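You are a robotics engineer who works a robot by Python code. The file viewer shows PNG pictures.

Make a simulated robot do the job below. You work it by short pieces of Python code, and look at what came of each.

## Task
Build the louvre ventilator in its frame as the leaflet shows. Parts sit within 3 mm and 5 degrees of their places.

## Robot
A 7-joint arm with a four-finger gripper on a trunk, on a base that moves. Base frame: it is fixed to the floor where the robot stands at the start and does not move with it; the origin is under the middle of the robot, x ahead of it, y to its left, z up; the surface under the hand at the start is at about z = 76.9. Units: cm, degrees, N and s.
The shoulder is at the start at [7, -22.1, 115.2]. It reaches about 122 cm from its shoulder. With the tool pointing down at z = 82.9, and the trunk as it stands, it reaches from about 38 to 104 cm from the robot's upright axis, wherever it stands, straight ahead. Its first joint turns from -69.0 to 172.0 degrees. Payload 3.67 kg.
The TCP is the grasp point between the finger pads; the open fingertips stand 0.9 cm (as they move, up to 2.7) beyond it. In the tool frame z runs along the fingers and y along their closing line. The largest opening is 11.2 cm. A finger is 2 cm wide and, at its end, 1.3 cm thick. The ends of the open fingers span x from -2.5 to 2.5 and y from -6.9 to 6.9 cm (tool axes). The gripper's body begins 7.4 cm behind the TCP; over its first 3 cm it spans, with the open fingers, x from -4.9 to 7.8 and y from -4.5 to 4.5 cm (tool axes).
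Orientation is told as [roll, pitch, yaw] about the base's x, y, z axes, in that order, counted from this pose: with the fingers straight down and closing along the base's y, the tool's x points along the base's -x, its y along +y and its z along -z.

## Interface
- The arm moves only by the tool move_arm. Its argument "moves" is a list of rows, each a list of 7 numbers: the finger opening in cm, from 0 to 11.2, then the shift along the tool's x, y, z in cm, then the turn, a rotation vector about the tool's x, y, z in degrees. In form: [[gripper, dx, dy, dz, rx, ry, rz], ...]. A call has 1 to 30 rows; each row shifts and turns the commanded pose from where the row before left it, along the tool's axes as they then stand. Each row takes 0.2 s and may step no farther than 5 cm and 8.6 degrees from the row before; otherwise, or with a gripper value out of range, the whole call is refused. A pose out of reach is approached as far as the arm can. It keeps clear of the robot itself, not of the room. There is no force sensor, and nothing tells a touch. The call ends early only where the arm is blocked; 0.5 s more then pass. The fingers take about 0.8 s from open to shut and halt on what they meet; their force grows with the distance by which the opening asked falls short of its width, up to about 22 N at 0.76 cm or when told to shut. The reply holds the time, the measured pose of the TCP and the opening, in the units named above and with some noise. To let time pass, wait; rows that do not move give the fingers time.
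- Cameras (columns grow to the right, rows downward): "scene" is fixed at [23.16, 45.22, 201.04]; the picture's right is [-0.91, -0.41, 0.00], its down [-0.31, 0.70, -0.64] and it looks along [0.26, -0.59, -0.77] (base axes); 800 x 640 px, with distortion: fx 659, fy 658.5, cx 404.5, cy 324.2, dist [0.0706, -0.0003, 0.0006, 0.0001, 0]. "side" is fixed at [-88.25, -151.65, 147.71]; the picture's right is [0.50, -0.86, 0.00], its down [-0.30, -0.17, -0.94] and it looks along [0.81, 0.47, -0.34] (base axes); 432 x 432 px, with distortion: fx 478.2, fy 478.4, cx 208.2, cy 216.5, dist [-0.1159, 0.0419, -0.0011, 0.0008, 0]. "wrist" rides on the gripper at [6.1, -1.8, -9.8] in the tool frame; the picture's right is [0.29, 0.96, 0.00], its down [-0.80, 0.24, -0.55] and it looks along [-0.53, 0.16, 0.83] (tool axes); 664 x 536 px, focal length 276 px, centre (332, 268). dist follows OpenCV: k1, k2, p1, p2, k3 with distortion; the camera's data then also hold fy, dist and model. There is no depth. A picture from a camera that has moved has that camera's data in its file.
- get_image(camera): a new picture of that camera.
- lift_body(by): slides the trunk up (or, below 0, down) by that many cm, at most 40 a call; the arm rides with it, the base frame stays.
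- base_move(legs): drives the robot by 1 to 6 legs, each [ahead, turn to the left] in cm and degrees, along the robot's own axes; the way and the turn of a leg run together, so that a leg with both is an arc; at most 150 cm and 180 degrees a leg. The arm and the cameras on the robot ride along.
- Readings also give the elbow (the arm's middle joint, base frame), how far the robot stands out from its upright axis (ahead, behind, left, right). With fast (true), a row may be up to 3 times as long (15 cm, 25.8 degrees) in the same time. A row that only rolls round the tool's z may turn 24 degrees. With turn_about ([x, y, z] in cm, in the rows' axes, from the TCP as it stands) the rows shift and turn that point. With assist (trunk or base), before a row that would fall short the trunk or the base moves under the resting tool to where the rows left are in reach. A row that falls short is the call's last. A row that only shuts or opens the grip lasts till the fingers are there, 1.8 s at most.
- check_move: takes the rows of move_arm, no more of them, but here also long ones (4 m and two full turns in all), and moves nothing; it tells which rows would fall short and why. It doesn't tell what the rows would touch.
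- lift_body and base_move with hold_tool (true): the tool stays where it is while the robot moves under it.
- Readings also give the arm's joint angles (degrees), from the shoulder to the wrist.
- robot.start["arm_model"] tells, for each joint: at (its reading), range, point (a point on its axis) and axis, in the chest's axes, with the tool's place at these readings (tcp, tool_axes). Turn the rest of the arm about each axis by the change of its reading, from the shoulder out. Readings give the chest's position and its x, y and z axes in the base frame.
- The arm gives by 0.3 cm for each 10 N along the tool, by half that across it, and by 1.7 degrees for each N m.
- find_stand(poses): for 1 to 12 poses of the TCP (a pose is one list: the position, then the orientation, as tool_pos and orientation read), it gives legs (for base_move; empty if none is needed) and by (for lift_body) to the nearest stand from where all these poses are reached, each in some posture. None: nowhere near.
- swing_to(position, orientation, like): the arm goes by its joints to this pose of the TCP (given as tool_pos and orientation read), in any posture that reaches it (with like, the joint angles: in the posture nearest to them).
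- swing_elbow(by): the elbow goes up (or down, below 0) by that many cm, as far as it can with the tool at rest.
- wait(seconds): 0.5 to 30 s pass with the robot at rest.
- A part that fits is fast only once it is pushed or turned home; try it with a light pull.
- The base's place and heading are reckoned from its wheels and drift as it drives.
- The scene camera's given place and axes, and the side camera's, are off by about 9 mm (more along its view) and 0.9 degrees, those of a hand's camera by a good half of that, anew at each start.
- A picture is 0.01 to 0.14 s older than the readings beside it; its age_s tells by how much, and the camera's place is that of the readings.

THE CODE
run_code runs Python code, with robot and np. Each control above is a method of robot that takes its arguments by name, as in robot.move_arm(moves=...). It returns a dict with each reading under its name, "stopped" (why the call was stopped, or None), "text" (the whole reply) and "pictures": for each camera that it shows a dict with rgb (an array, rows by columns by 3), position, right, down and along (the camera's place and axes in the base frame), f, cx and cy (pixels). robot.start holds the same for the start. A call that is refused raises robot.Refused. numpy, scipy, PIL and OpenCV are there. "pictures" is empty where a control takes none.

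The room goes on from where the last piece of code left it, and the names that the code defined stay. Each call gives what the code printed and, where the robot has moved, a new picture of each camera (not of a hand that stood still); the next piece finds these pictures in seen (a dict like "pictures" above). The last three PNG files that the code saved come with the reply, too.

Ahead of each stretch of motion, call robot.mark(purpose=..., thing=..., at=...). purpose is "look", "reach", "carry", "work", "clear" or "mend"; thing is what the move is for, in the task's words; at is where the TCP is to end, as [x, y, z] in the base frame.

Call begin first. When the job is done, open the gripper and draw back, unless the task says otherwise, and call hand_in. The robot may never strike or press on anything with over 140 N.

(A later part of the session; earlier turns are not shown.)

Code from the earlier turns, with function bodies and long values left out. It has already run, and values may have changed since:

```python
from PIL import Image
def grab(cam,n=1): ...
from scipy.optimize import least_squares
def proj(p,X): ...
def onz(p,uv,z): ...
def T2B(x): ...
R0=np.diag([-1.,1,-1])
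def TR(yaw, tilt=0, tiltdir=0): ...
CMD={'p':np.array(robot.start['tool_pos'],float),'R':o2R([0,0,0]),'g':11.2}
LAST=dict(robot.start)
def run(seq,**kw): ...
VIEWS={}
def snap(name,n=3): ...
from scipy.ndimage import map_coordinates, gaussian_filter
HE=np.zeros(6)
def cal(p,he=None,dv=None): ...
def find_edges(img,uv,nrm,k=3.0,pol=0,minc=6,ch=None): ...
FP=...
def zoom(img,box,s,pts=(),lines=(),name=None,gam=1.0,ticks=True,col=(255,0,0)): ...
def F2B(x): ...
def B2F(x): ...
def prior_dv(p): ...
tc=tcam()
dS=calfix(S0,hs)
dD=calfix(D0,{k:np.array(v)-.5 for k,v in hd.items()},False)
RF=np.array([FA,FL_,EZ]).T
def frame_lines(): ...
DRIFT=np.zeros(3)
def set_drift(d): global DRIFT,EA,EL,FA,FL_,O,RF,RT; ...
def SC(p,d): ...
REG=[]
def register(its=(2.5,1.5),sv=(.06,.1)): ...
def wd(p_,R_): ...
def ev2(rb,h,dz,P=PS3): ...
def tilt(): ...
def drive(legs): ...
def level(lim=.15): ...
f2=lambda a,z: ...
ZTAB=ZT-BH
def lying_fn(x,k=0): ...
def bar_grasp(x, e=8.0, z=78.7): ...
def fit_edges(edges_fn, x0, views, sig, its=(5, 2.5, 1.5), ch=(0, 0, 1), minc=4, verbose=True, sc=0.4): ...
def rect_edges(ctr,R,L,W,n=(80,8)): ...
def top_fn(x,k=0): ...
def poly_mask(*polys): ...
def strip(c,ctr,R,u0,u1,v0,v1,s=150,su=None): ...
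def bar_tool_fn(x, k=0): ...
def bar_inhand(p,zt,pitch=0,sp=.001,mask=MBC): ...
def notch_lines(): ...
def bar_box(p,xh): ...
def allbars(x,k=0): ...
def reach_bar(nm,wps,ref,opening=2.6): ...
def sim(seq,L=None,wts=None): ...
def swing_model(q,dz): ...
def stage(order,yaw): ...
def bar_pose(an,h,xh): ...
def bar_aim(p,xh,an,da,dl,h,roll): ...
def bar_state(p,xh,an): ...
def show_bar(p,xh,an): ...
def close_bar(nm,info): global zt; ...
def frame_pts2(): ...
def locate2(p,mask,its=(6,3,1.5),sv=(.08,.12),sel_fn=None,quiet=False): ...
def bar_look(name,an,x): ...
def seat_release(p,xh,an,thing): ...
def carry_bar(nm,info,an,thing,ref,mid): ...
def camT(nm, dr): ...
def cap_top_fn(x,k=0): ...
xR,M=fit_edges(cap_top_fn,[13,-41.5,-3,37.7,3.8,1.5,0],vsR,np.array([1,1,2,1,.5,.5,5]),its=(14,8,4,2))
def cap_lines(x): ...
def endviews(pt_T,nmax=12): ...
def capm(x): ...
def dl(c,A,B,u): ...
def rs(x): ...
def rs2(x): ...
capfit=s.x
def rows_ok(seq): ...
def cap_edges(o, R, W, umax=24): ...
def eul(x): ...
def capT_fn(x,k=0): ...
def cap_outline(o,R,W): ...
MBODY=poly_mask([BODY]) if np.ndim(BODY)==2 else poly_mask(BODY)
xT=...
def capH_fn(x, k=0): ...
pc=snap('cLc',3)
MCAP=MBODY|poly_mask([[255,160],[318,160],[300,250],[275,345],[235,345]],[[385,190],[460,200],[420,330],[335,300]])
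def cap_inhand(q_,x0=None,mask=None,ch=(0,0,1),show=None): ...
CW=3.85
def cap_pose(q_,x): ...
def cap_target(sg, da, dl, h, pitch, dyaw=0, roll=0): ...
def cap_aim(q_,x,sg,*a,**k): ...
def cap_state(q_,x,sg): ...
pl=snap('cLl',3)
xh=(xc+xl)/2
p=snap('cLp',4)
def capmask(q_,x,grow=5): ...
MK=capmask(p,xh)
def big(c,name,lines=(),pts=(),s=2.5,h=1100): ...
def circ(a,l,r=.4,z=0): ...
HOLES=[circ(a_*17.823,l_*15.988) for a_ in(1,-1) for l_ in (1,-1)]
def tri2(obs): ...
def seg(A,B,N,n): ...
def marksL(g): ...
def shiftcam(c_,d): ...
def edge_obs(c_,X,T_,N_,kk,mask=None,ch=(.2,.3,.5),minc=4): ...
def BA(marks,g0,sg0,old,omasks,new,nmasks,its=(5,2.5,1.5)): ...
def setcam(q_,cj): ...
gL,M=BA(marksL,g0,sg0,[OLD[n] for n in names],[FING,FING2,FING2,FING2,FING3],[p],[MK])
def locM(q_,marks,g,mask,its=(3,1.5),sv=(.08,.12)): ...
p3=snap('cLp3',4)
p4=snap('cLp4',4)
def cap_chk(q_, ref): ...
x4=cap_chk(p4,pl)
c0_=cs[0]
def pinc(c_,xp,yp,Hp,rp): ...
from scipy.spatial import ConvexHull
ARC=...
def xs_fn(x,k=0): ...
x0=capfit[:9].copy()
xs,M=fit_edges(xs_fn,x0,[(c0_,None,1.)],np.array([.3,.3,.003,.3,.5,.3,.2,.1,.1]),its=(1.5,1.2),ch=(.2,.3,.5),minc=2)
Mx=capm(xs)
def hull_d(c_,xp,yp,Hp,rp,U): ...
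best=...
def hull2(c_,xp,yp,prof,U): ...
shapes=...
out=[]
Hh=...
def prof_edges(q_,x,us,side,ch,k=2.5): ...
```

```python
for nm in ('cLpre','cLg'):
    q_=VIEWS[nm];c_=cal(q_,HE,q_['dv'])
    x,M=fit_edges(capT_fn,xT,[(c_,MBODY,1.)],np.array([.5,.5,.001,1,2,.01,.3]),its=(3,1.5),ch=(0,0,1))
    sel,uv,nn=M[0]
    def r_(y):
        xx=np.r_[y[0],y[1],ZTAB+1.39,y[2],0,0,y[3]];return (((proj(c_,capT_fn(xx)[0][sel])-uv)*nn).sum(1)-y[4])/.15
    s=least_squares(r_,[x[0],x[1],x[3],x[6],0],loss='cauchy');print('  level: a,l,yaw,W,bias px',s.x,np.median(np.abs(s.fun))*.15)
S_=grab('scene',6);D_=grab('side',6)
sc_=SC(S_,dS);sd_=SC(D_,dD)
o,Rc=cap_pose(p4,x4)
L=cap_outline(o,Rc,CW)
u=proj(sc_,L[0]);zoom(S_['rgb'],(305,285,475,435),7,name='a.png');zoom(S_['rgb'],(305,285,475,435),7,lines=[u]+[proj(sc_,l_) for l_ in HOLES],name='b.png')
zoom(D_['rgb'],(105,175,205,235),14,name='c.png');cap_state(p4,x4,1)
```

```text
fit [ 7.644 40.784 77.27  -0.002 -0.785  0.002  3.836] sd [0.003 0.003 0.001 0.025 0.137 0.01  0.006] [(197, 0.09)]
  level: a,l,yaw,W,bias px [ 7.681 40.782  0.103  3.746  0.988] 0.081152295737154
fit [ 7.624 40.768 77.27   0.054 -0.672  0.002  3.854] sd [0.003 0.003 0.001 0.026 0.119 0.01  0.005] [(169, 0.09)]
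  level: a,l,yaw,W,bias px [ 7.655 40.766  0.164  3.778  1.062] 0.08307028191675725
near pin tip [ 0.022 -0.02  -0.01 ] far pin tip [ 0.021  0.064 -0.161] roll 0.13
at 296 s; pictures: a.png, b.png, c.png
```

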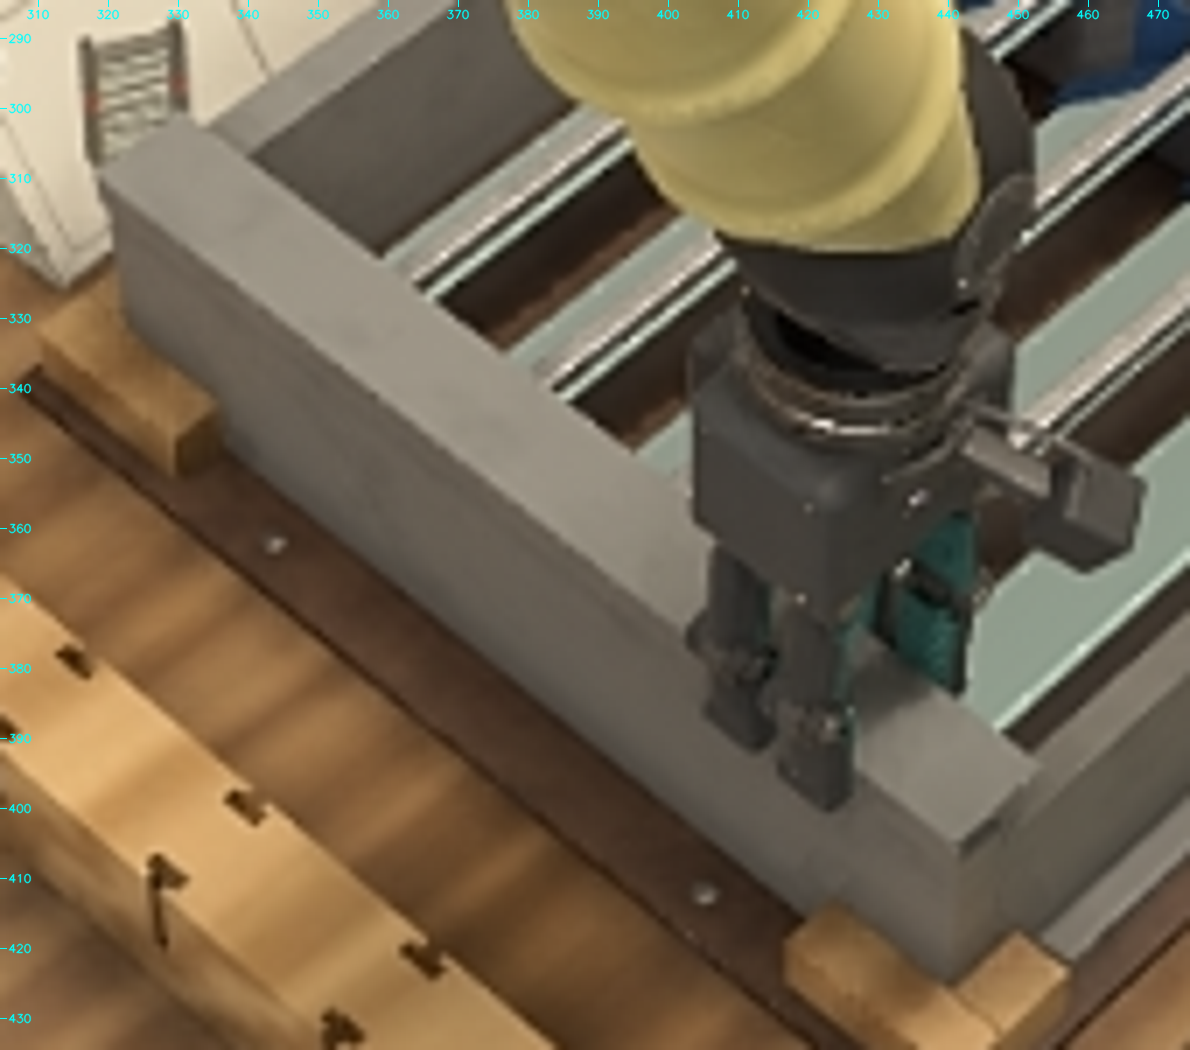

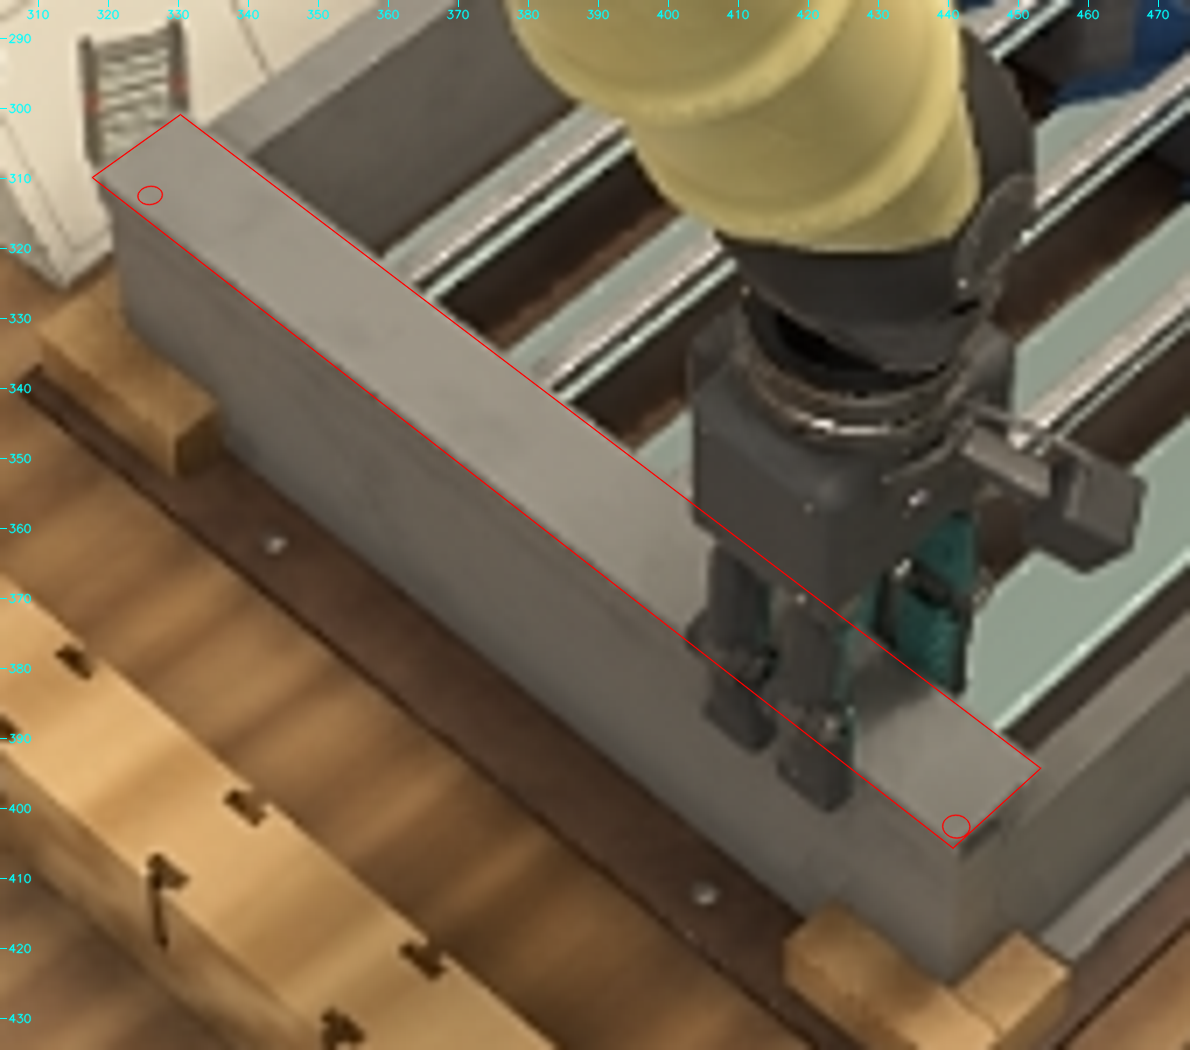

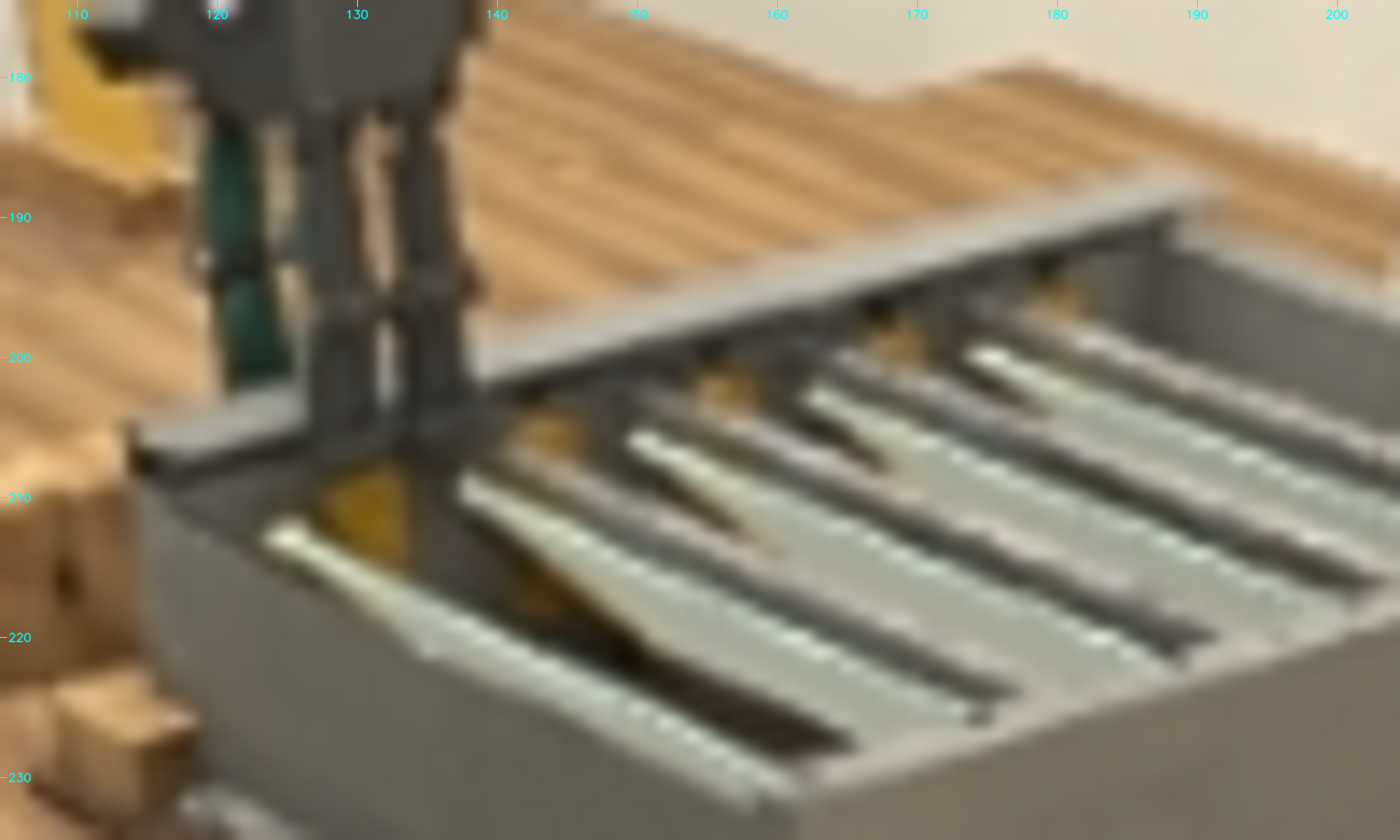

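```python
b0=CMD['p'].copy();Rb=CMD['R'].copy()
run([(b0+RF@[-.02,.08,.17],Rb,0.),(b0+RF@[-.06,.2,.12],Rb,0.)])
def cap_now(nm,marks,g,sg,mask=None,x0=None):
    q_=snap(nm,4);locM(q_,marks,g,MK if mask is None else mask)
    x=cap_inhand(q_,x4 if x0 is None else x0,mask=MCAP|poly_mask([[280,40],[340,60],[325,110],[280,110]]) if sg>0 else MCAP,ch=(-.3,.3,1));cap_state(q_,x,sg);return q_,x
p5,x5=cap_now('cLp5',marksL,gL,1)
```

```text
t 296.8 T [-12.291  15.136  88.83 ] err [-0.624 -0.037  0.573] rot [ 0.241  0.2   -0.311] g 3.83 q [117, -8, -21, 138, -48, 28, 96] chest 134.01 
locM 141 0.1 [-0.024 -0.007  0.042 -0.132  0.122  0.007]
fit [6.343 0.018 1.493 0.015 0.72  0.063 3.869] sd [0.003 0.005 0.023 0.041 0.149 0.3   0.002] [(94, 0.12)]
near pin tip [ 0.003  0.13  -0.191] far pin tip [ 0.003  0.198 -0.302] roll -0.08
at 297 s; pictures: scene, wrist, side
```

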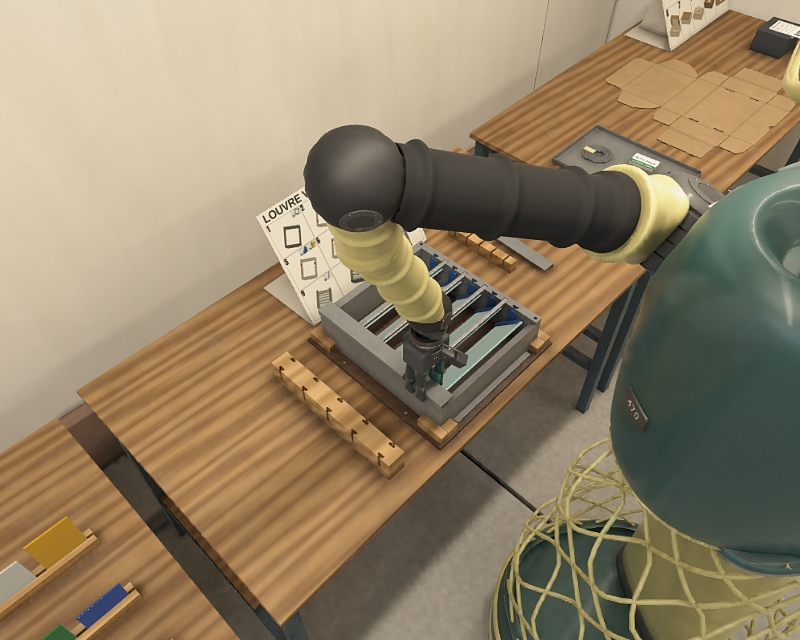

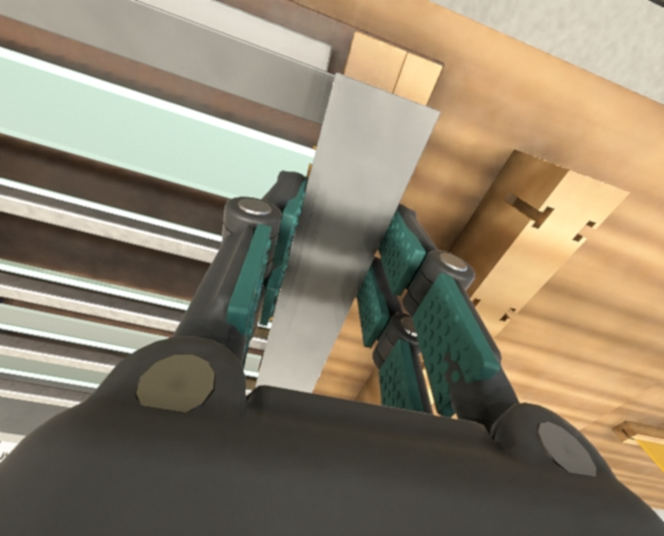

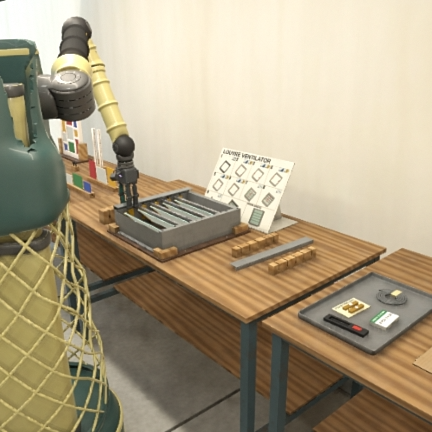

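```python
b0=CMD['p'].copy()
run([(b0+RF@[0,-.02,-.5],Rb,0.),(b0+RF@[0,-.03,-1.0],Rb,0.)])
p6,x6=cap_now('cLp6',marksL,gL,1,x0=x5)
```

```text
t 297.5 T [-12.16  15.1   87.8 ] err [-0.492 -0.043  0.543] rot [ 0.142  0.099 -0.313] g 3.73 q [115, -8, -21, 137, -47, 29, 96] chest 134.12 
locM 134 0.11 [-0.062 -0.007  0.1   -0.055  0.091 -0.078]
fit [6.339 0.013 1.446 0.106 1.274 0.057 3.869] sd [0.003 0.005 0.023 0.038 0.142 0.3   0.002] [(96, 0.11)]
near pin tip [ 0.033  0.084 -1.091] far pin tip [ 0.031  0.14  -1.424] roll -0.09
at 297 s; pictures: scene, wrist, side
```

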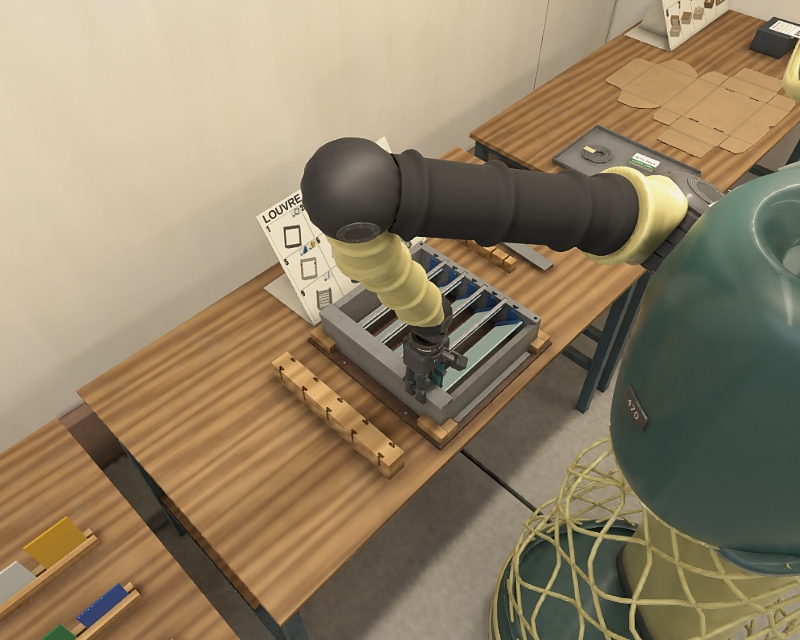

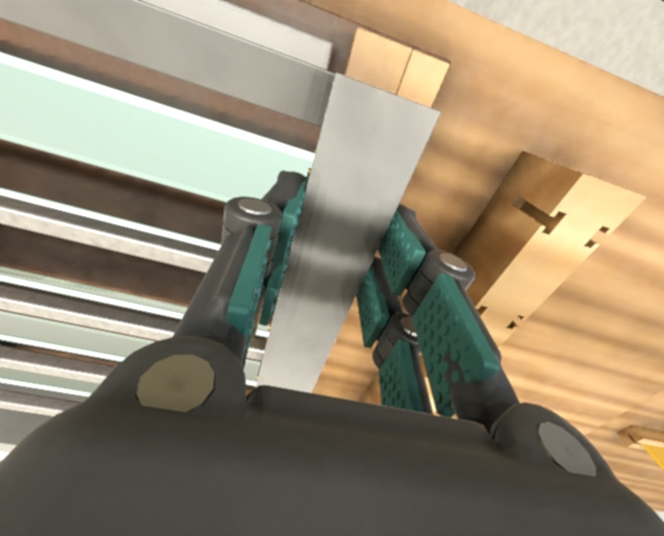

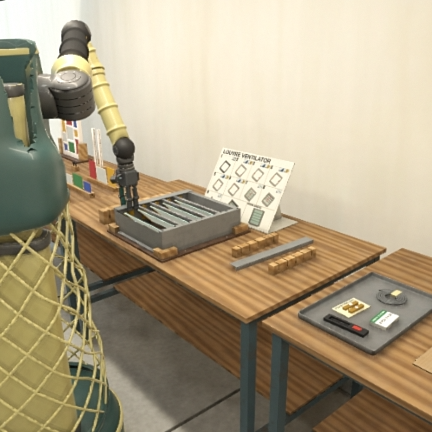

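```python
robot.mark(purpose='work',thing='left cover strip (cap)',at=list(F2B([-12.5,15.4,1.75])))
b0=CMD['p'].copy()
run([(b0+RF@[0,0,-.6],Rb,0.)])
p7,x7=cap_now('cLp7',marksL,gL,1,x0=x6)
S_=grab('scene',6);D_=grab('side',6);sc_=SC(S_,dS);sd_=SC(D_,dD)
def seat_outline(sg,z=.24): return F2B(np.array([[-18.85,sg*17.35,z],[18.85,sg*17.35,z],[18.85,sg*13.57,z],[-18.85,sg*13.57,z],[-18.85,sg*17.35,z]]))
zoom(S_['rgb'],(305,285,475,435),7,lines=[proj(sc_,seat_outline(1))],name='b.png');zoom(D_['rgb'],(105,175,205,235),14,name='c.png');
```

```text
t 298.3 T [-12.288  15.072  87.52 ] err [-0.621 -0.071  0.863] rot [ 0.443 -0.099 -0.505] g 3.8 q [115, -8, -21, 137, -46, 30, 96] chest 134.12 
locM 133 0.09 [ 0.019  0.036  0.176  0.158 -0.017 -0.014]
fit [6.326 0.015 1.311 0.06  1.572 0.054 3.869] sd [0.003 0.005 0.022 0.038 0.14  0.3   0.002] [(96, 0.13)]
near pin tip [ 0.045  0.084 -1.211] far pin tip [ 0.043  0.082 -1.562] roll 0.36
at 298 s; pictures: scene, wrist, side, b.png, c.png
```

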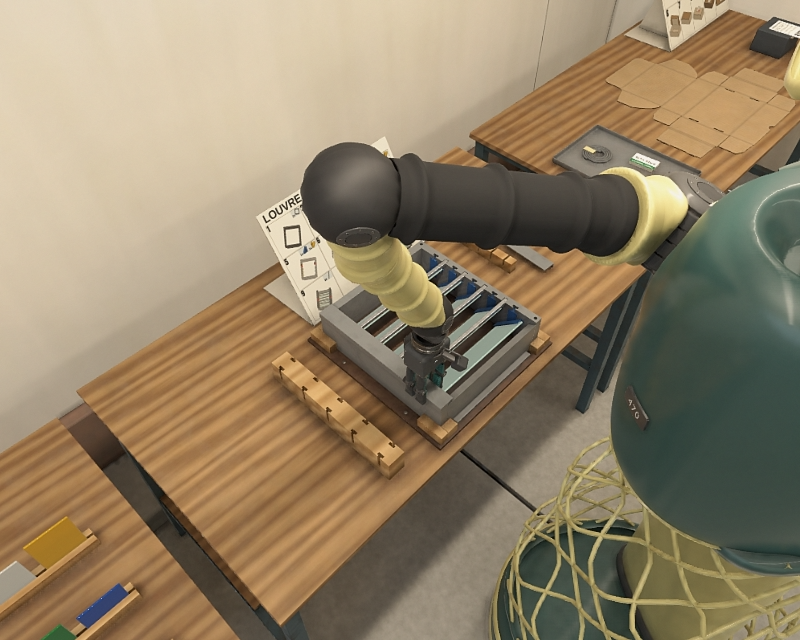

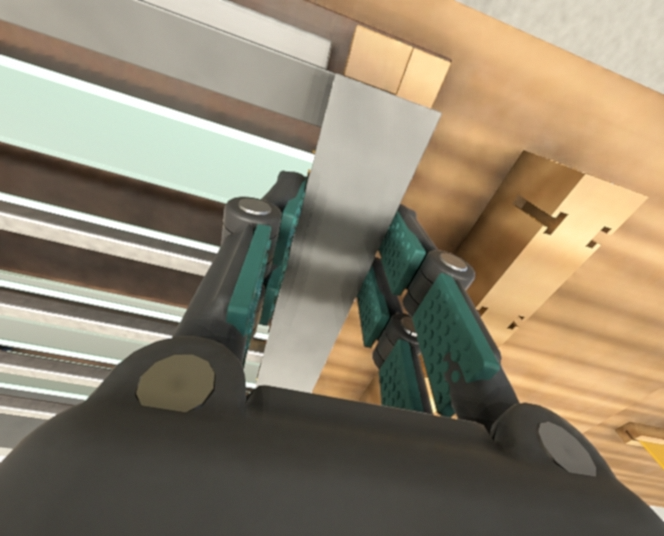

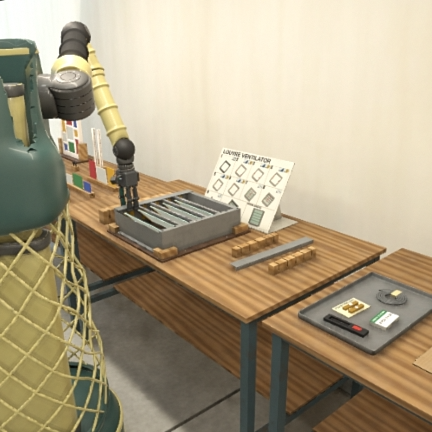

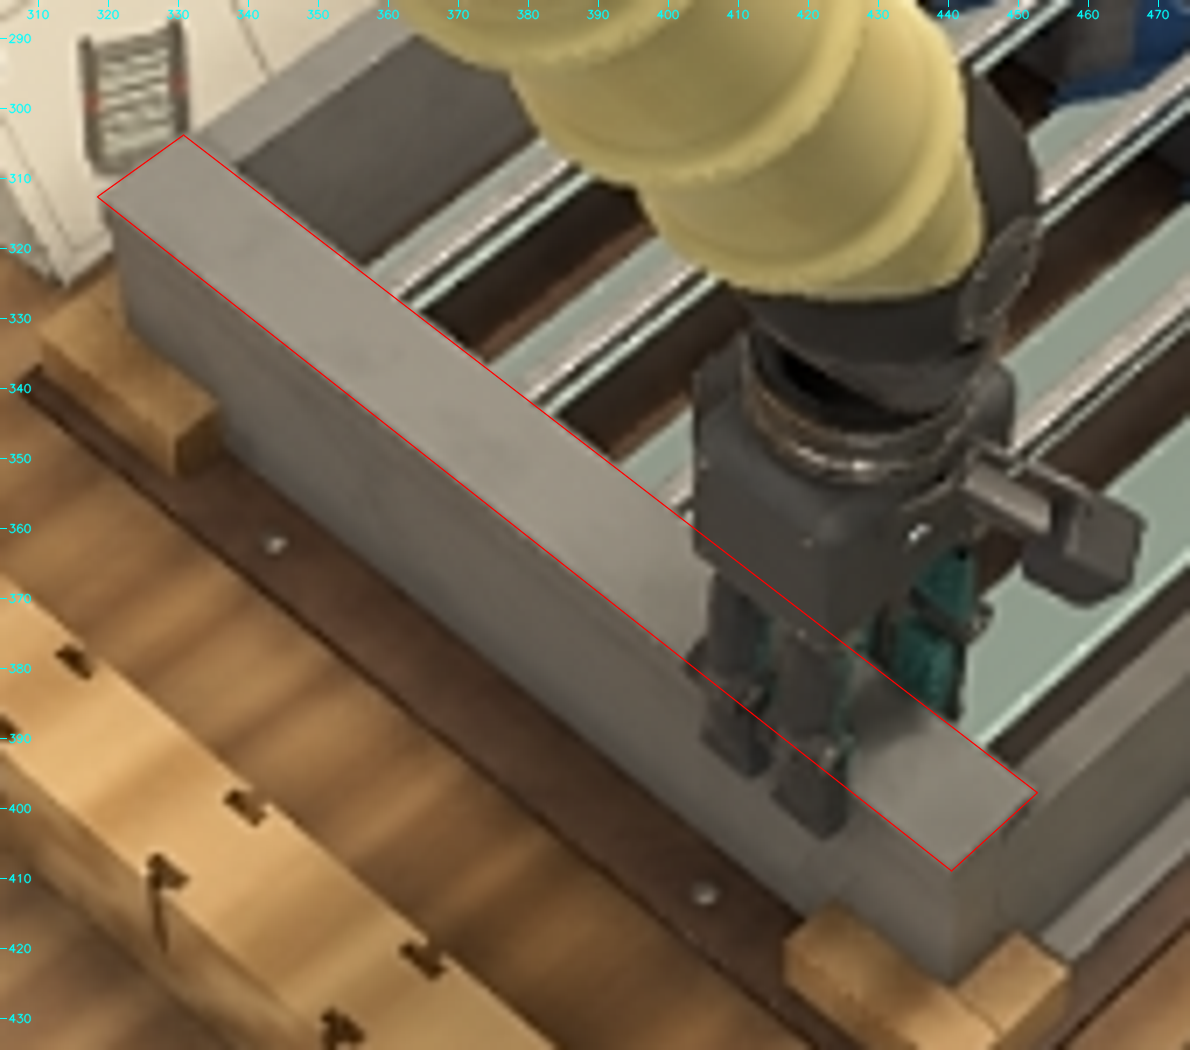

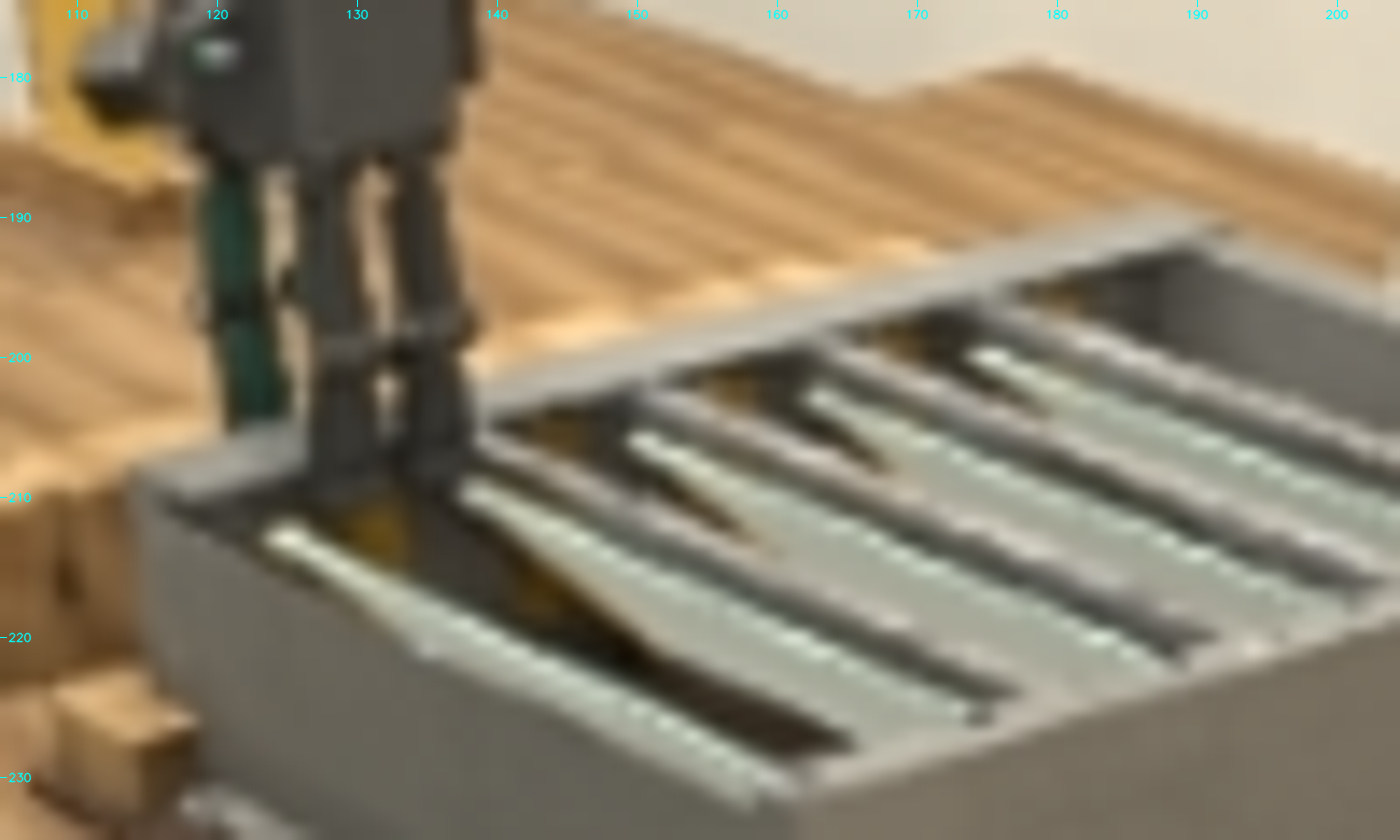

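```python
PS=dict(grasp=([0.7,-40.4,78.8],TR(-3)),pre=([0.7,-40.4,84],TR(-3)),hover=([-12.1,-15.8,91.5],TR(0)),seat=([-12.1,-15.8,87.6],TR(0)))
for h in (10,18,26):
    print(h);ev2([-63.4,.5],h,19,PS)
print(LAST['joint angles'],LAST['elbow'])
```

```text
10
   grasp err 0.0 margin 38 [113, 28, -12, 106, 17, -4, -34] M [ 43. -43.] elb [ 50. -47.  14.]
   pre err 0.0 margin 34 [119, 26, -16, 110, 17, -6, -34] M [ 42. -43.] elb [ 49. -46.  19.]
   hover err 0.0 margin 9 [126, 8, 0, 134, 27, 10, -23] M [ 40. -26.] elb [ 51. -29.  27.]
   seat err 0.0 margin 12 [121, 9, 1, 132, 26, 13, -23] M [ 41. -26.] elb [ 53. -30.  23.]
18
   grasp err 0.0 margin 35 [116, 38, -17, 108, 15, -2, -35] M [ 38. -49.] elb [ 45. -55.  15.]
   pre err 0.0 margin 31 [123, 36, -22, 112, 16, -4, -35] M [ 37. -49.] elb [ 44. -53.  20.]
   hover err 0.0 margin 6 [127, 17, -6, 138, 25, 14, -23] M [ 37. -32.] elb [ 49. -38.  27.]
   seat err 0.0 margin 8 [121, 19, -4, 135, 23, 17, -23] M [ 38. -32.] elb [ 51. -39.  23.]
26
   grasp err 0.0 margin 33 [121, 48, -25, 110, 13, 0, -37] M [ 31. -54.] elb [ 37. -62.  15.]
   pre err 0.0 margin 30 [129, 45, -30, 114, 14, -2, -37] M [ 31. -53.] elb [ 37. -60.  20.]
   hover err 0.0 margin 3 [129, 27, -13, 140, 21, 17, -23] M [ 34. -37.] elb [ 45. -46.  26.]
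   seat err 0.0 margin 6 [123, 29, -10, 138, 20, 20, -23] M [ 35. -38.] elb [ 47. -48.  22.]
[114.6, -8.3, -20.9, 136.9, -46.2, 29.9, 95.8] [53.27, -8.19, 152.65]
at 298 s; pictures: none, as the robot has not moved
```

```python
robot.mark(purpose='clear',thing='left cover strip (cap)',at=list(CMD['p']+[0,0,6.5]))
b0=CMD['p'].copy()
run([(b0+[0,0,.25],Rb,4.9),(b0+[0,0,.4],Rb,5.2),(b0+[0,0,3.2],Rb,5.6),(b0+[0,0,6.6],TR(0),5.6)])
pr=snap('cLrel',4);pr['dv']=prior_dv(pr)
print(wd(CMD['p'],CMD['R']))
S_=grab('scene',6);D_=grab('side',6)
zoom(S_['rgb'],(305,285,475,435),7,lines=[proj(sc_,seat_outline(1))],name='b.png');
robot.mark(purpose='reach',thing='right cover strip (cap)',at=list(T2B([.7,-40.4,78.8])))
drive([[0,-43]]);level()
pd_=snap('post_drive4',4);pd_['dv']=prior_dv(pd_)
big(cal(pd_,HE,pd_['dv']),'a.png',frame_lines()+HOLES+cap_lines(xR))
```

```text
t 299.5 T [-12.118  15.298  93.63 ] err [-0.45   0.155  0.373] rot [ 0.1   -0.    -0.163] g 5.67 q [125, -4, -20, 140, -55, 22, 100] chest 134.11 
41.593136709714905
t 302.4 T [-15.188 -23.383  93.55 ] err [0.065 0.257 0.293] rot [ 0.35   0.085 -0.691] g 5.67 q [125, -4, -20, 140, -56, 22, 101] chest 133.96 
pitch 0.02 roll -0.01 M [ 38. -26.] [-1.11, -25.93, 133.96] [-1.01, -25.9, -8.3]
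robot [-63.836   0.254 133.96 ] 12.744618265155705 shoulder [-52.133 -19.758 133.962]
pitch 0.02 roll -0.01 M [ 38. -26.] [-1.11, -25.93, 133.96] [-1.01, -25.9, -8.3]
at 302 s; pictures: scene, wrist, side, b.png, a.png
```

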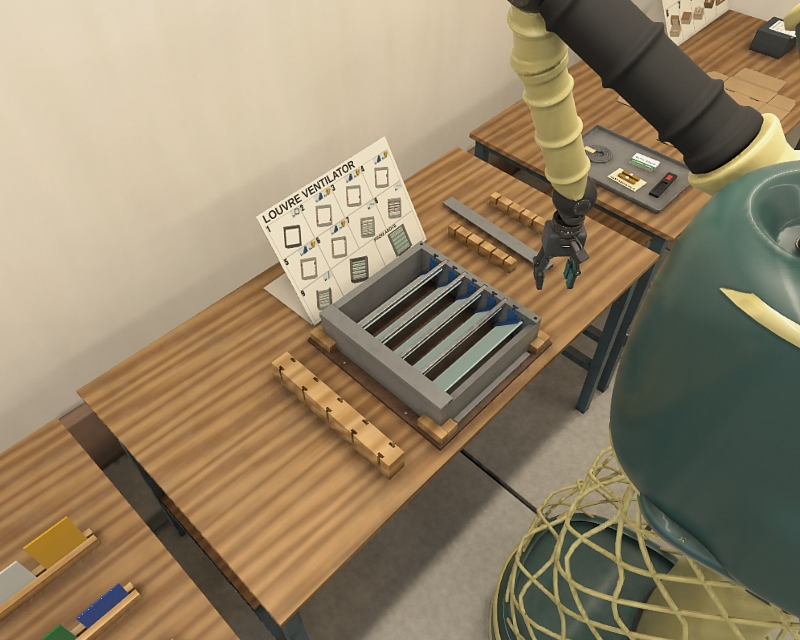

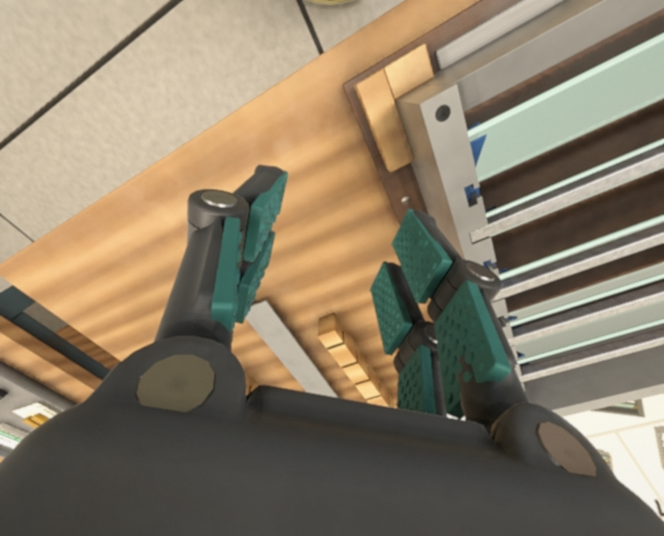

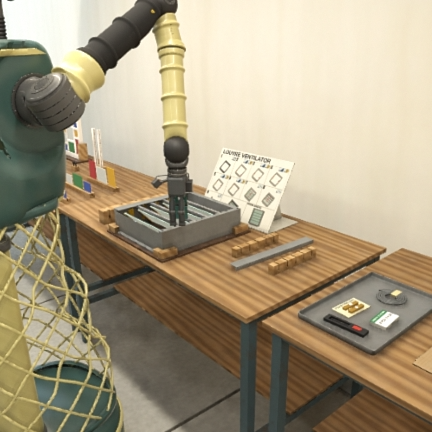

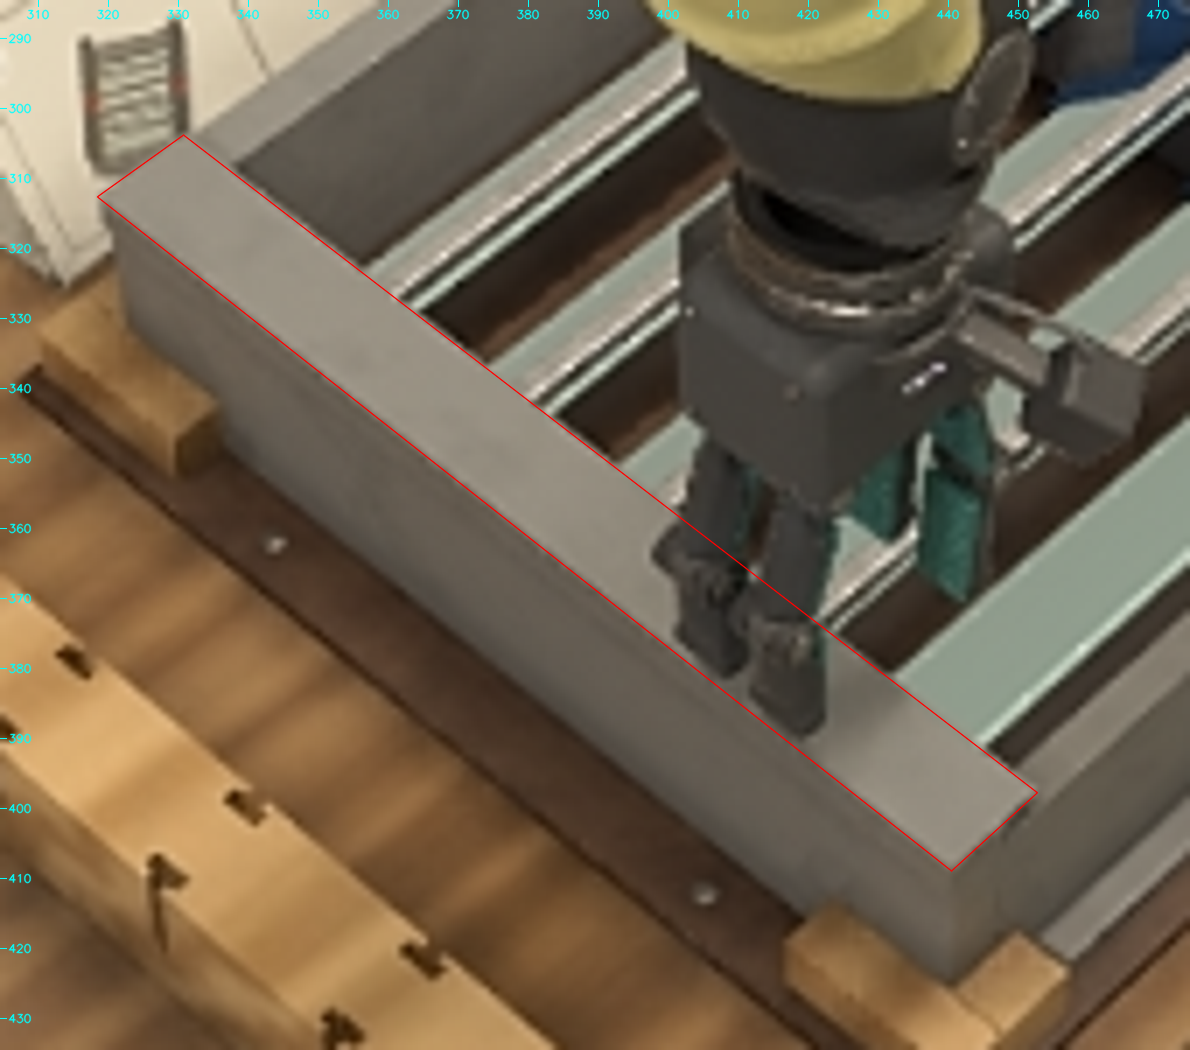

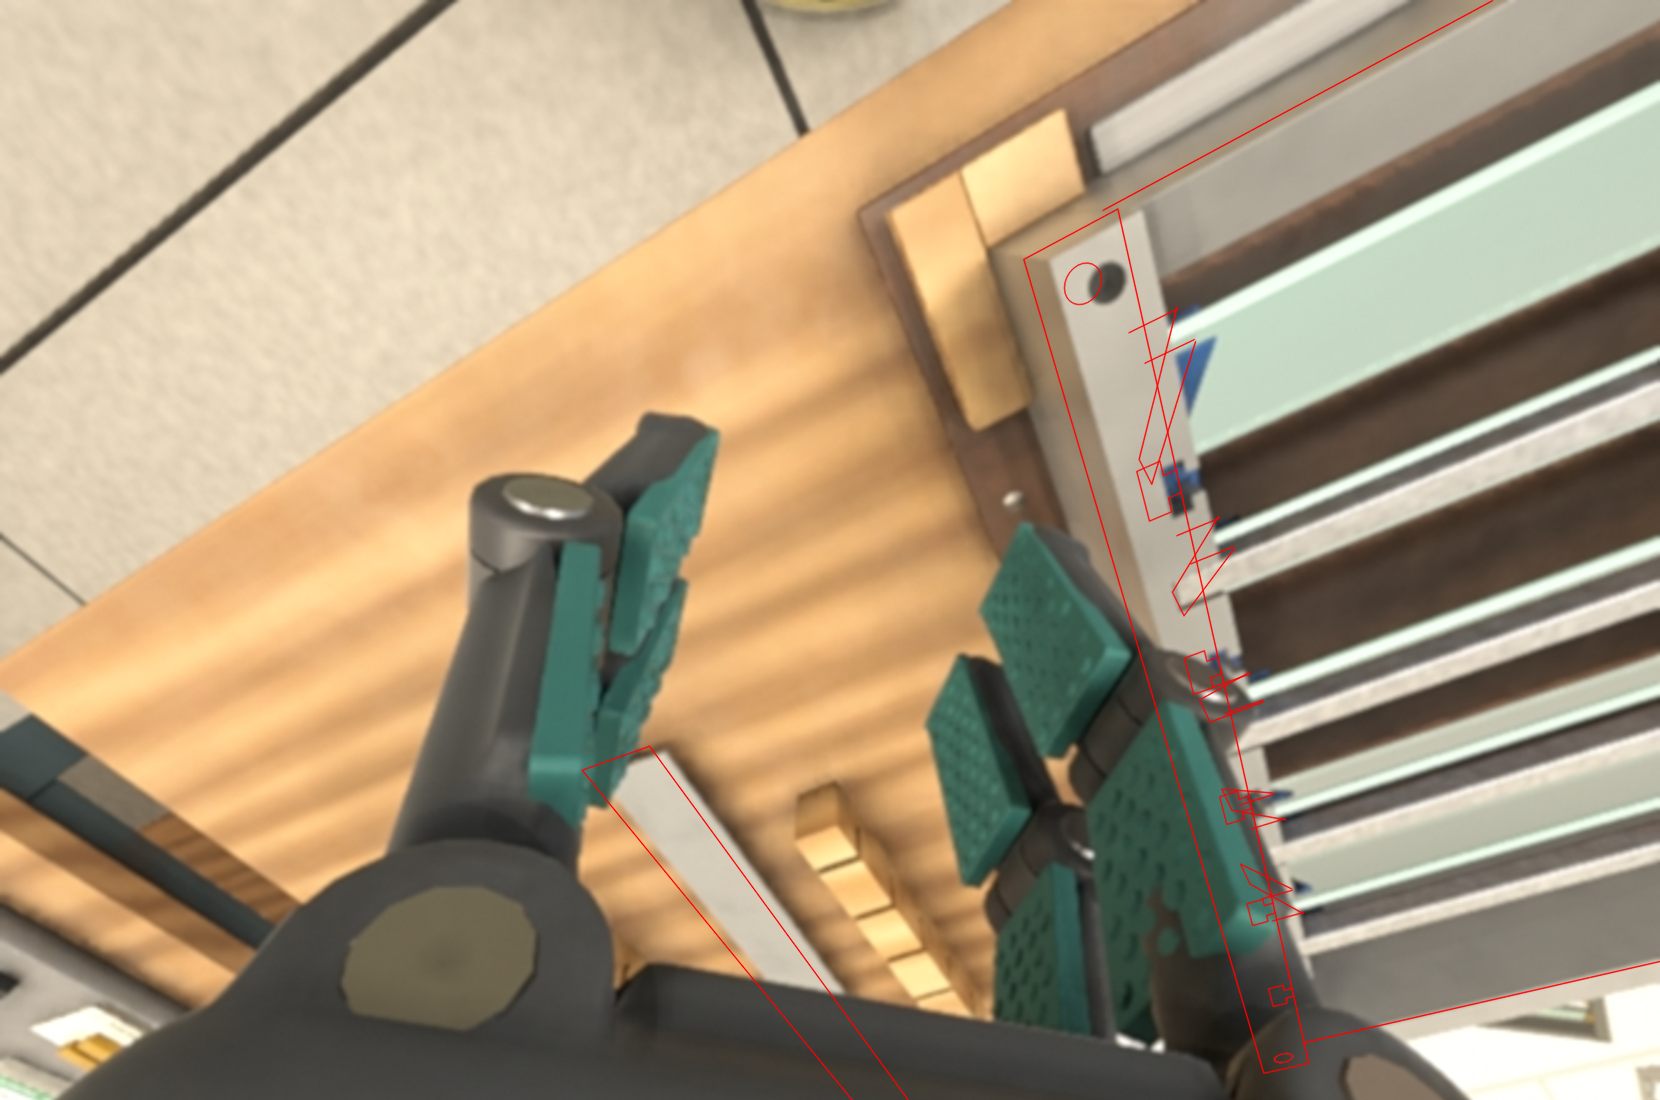

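```python
DR3=DRIFT.copy()
MOPEN=MBODY|poly_mask([[250,160],[292,165],[280,260],[235,345],[150,345],[185,190]],[[405,203],[440,215],[505,275],[530,410],[395,415],[365,285]])
locM(pr,marksL,gL,MOPEN|poly_mask([[345,62],[430,92],[330,390],[270,390]]))
cr=cal(pr,HE,pr['dv'])
def capF_fn(x,k=0): return cap_edges(F2B(x[:3]),RF@eul(x),x[6])
xs_,M=fit_edges(capF_fn,[-18.85,15.5,.24,0,0,0,3.85],[(cr,MOPEN,1.)],np.array([.3,.3,.001,.5,.001,.001,.2]),its=(3,1.5),ch=(-.3,.3,1))
print('seated left cap: end',xs_[0],'outer',xs_[1]+xs_[6]/2,'inner',xs_[1]-xs_[6]/2)
big(cr,'b.png',[seat_outline(1)],np.vstack([M[0][1],pr['used']]))
# new drift
c_=cal(pd_,HE,pd_['dv']);hB=B2F(onz(c_,np.array([[442.3,112.8]]),FP['z0']))[0];print(hB)
set_drift(DRIFT+[hB[0]+17.823,hB[1]+15.988,0])
REG.clear();REG.append((pd_,MOPEN,lambda X:X[:,1]<12.5));register(its=(8,4,2,1.5))
big(cal(pd_,HE,pd_['dv']),'a.png',frame_lines()+HOLES+cap_lines(xR))
```

```text
locM 138 0.08 [-0.039 -0.045  0.018  0.074 -0.08  -0.058]
fit [-18.792  15.448   0.24    0.082  -0.     -0.      3.866] sd [0.004 0.004 0.001 0.024 0.001 0.001 0.006] [(195, 0.22)]
seated left cap: end -18.792190754873495 outer 17.38163633445789 inner 13.515175293874218
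[-17.604 -15.51    0.   ]
 view 0 94 0.11 [-0.    -0.    -0.011  0.003 -0.021  0.   ]
drift [-0.074 -0.451 -0.039] sd [0.078 0.068 0.127]
at 302 s; pictures: b.png, a.png
```

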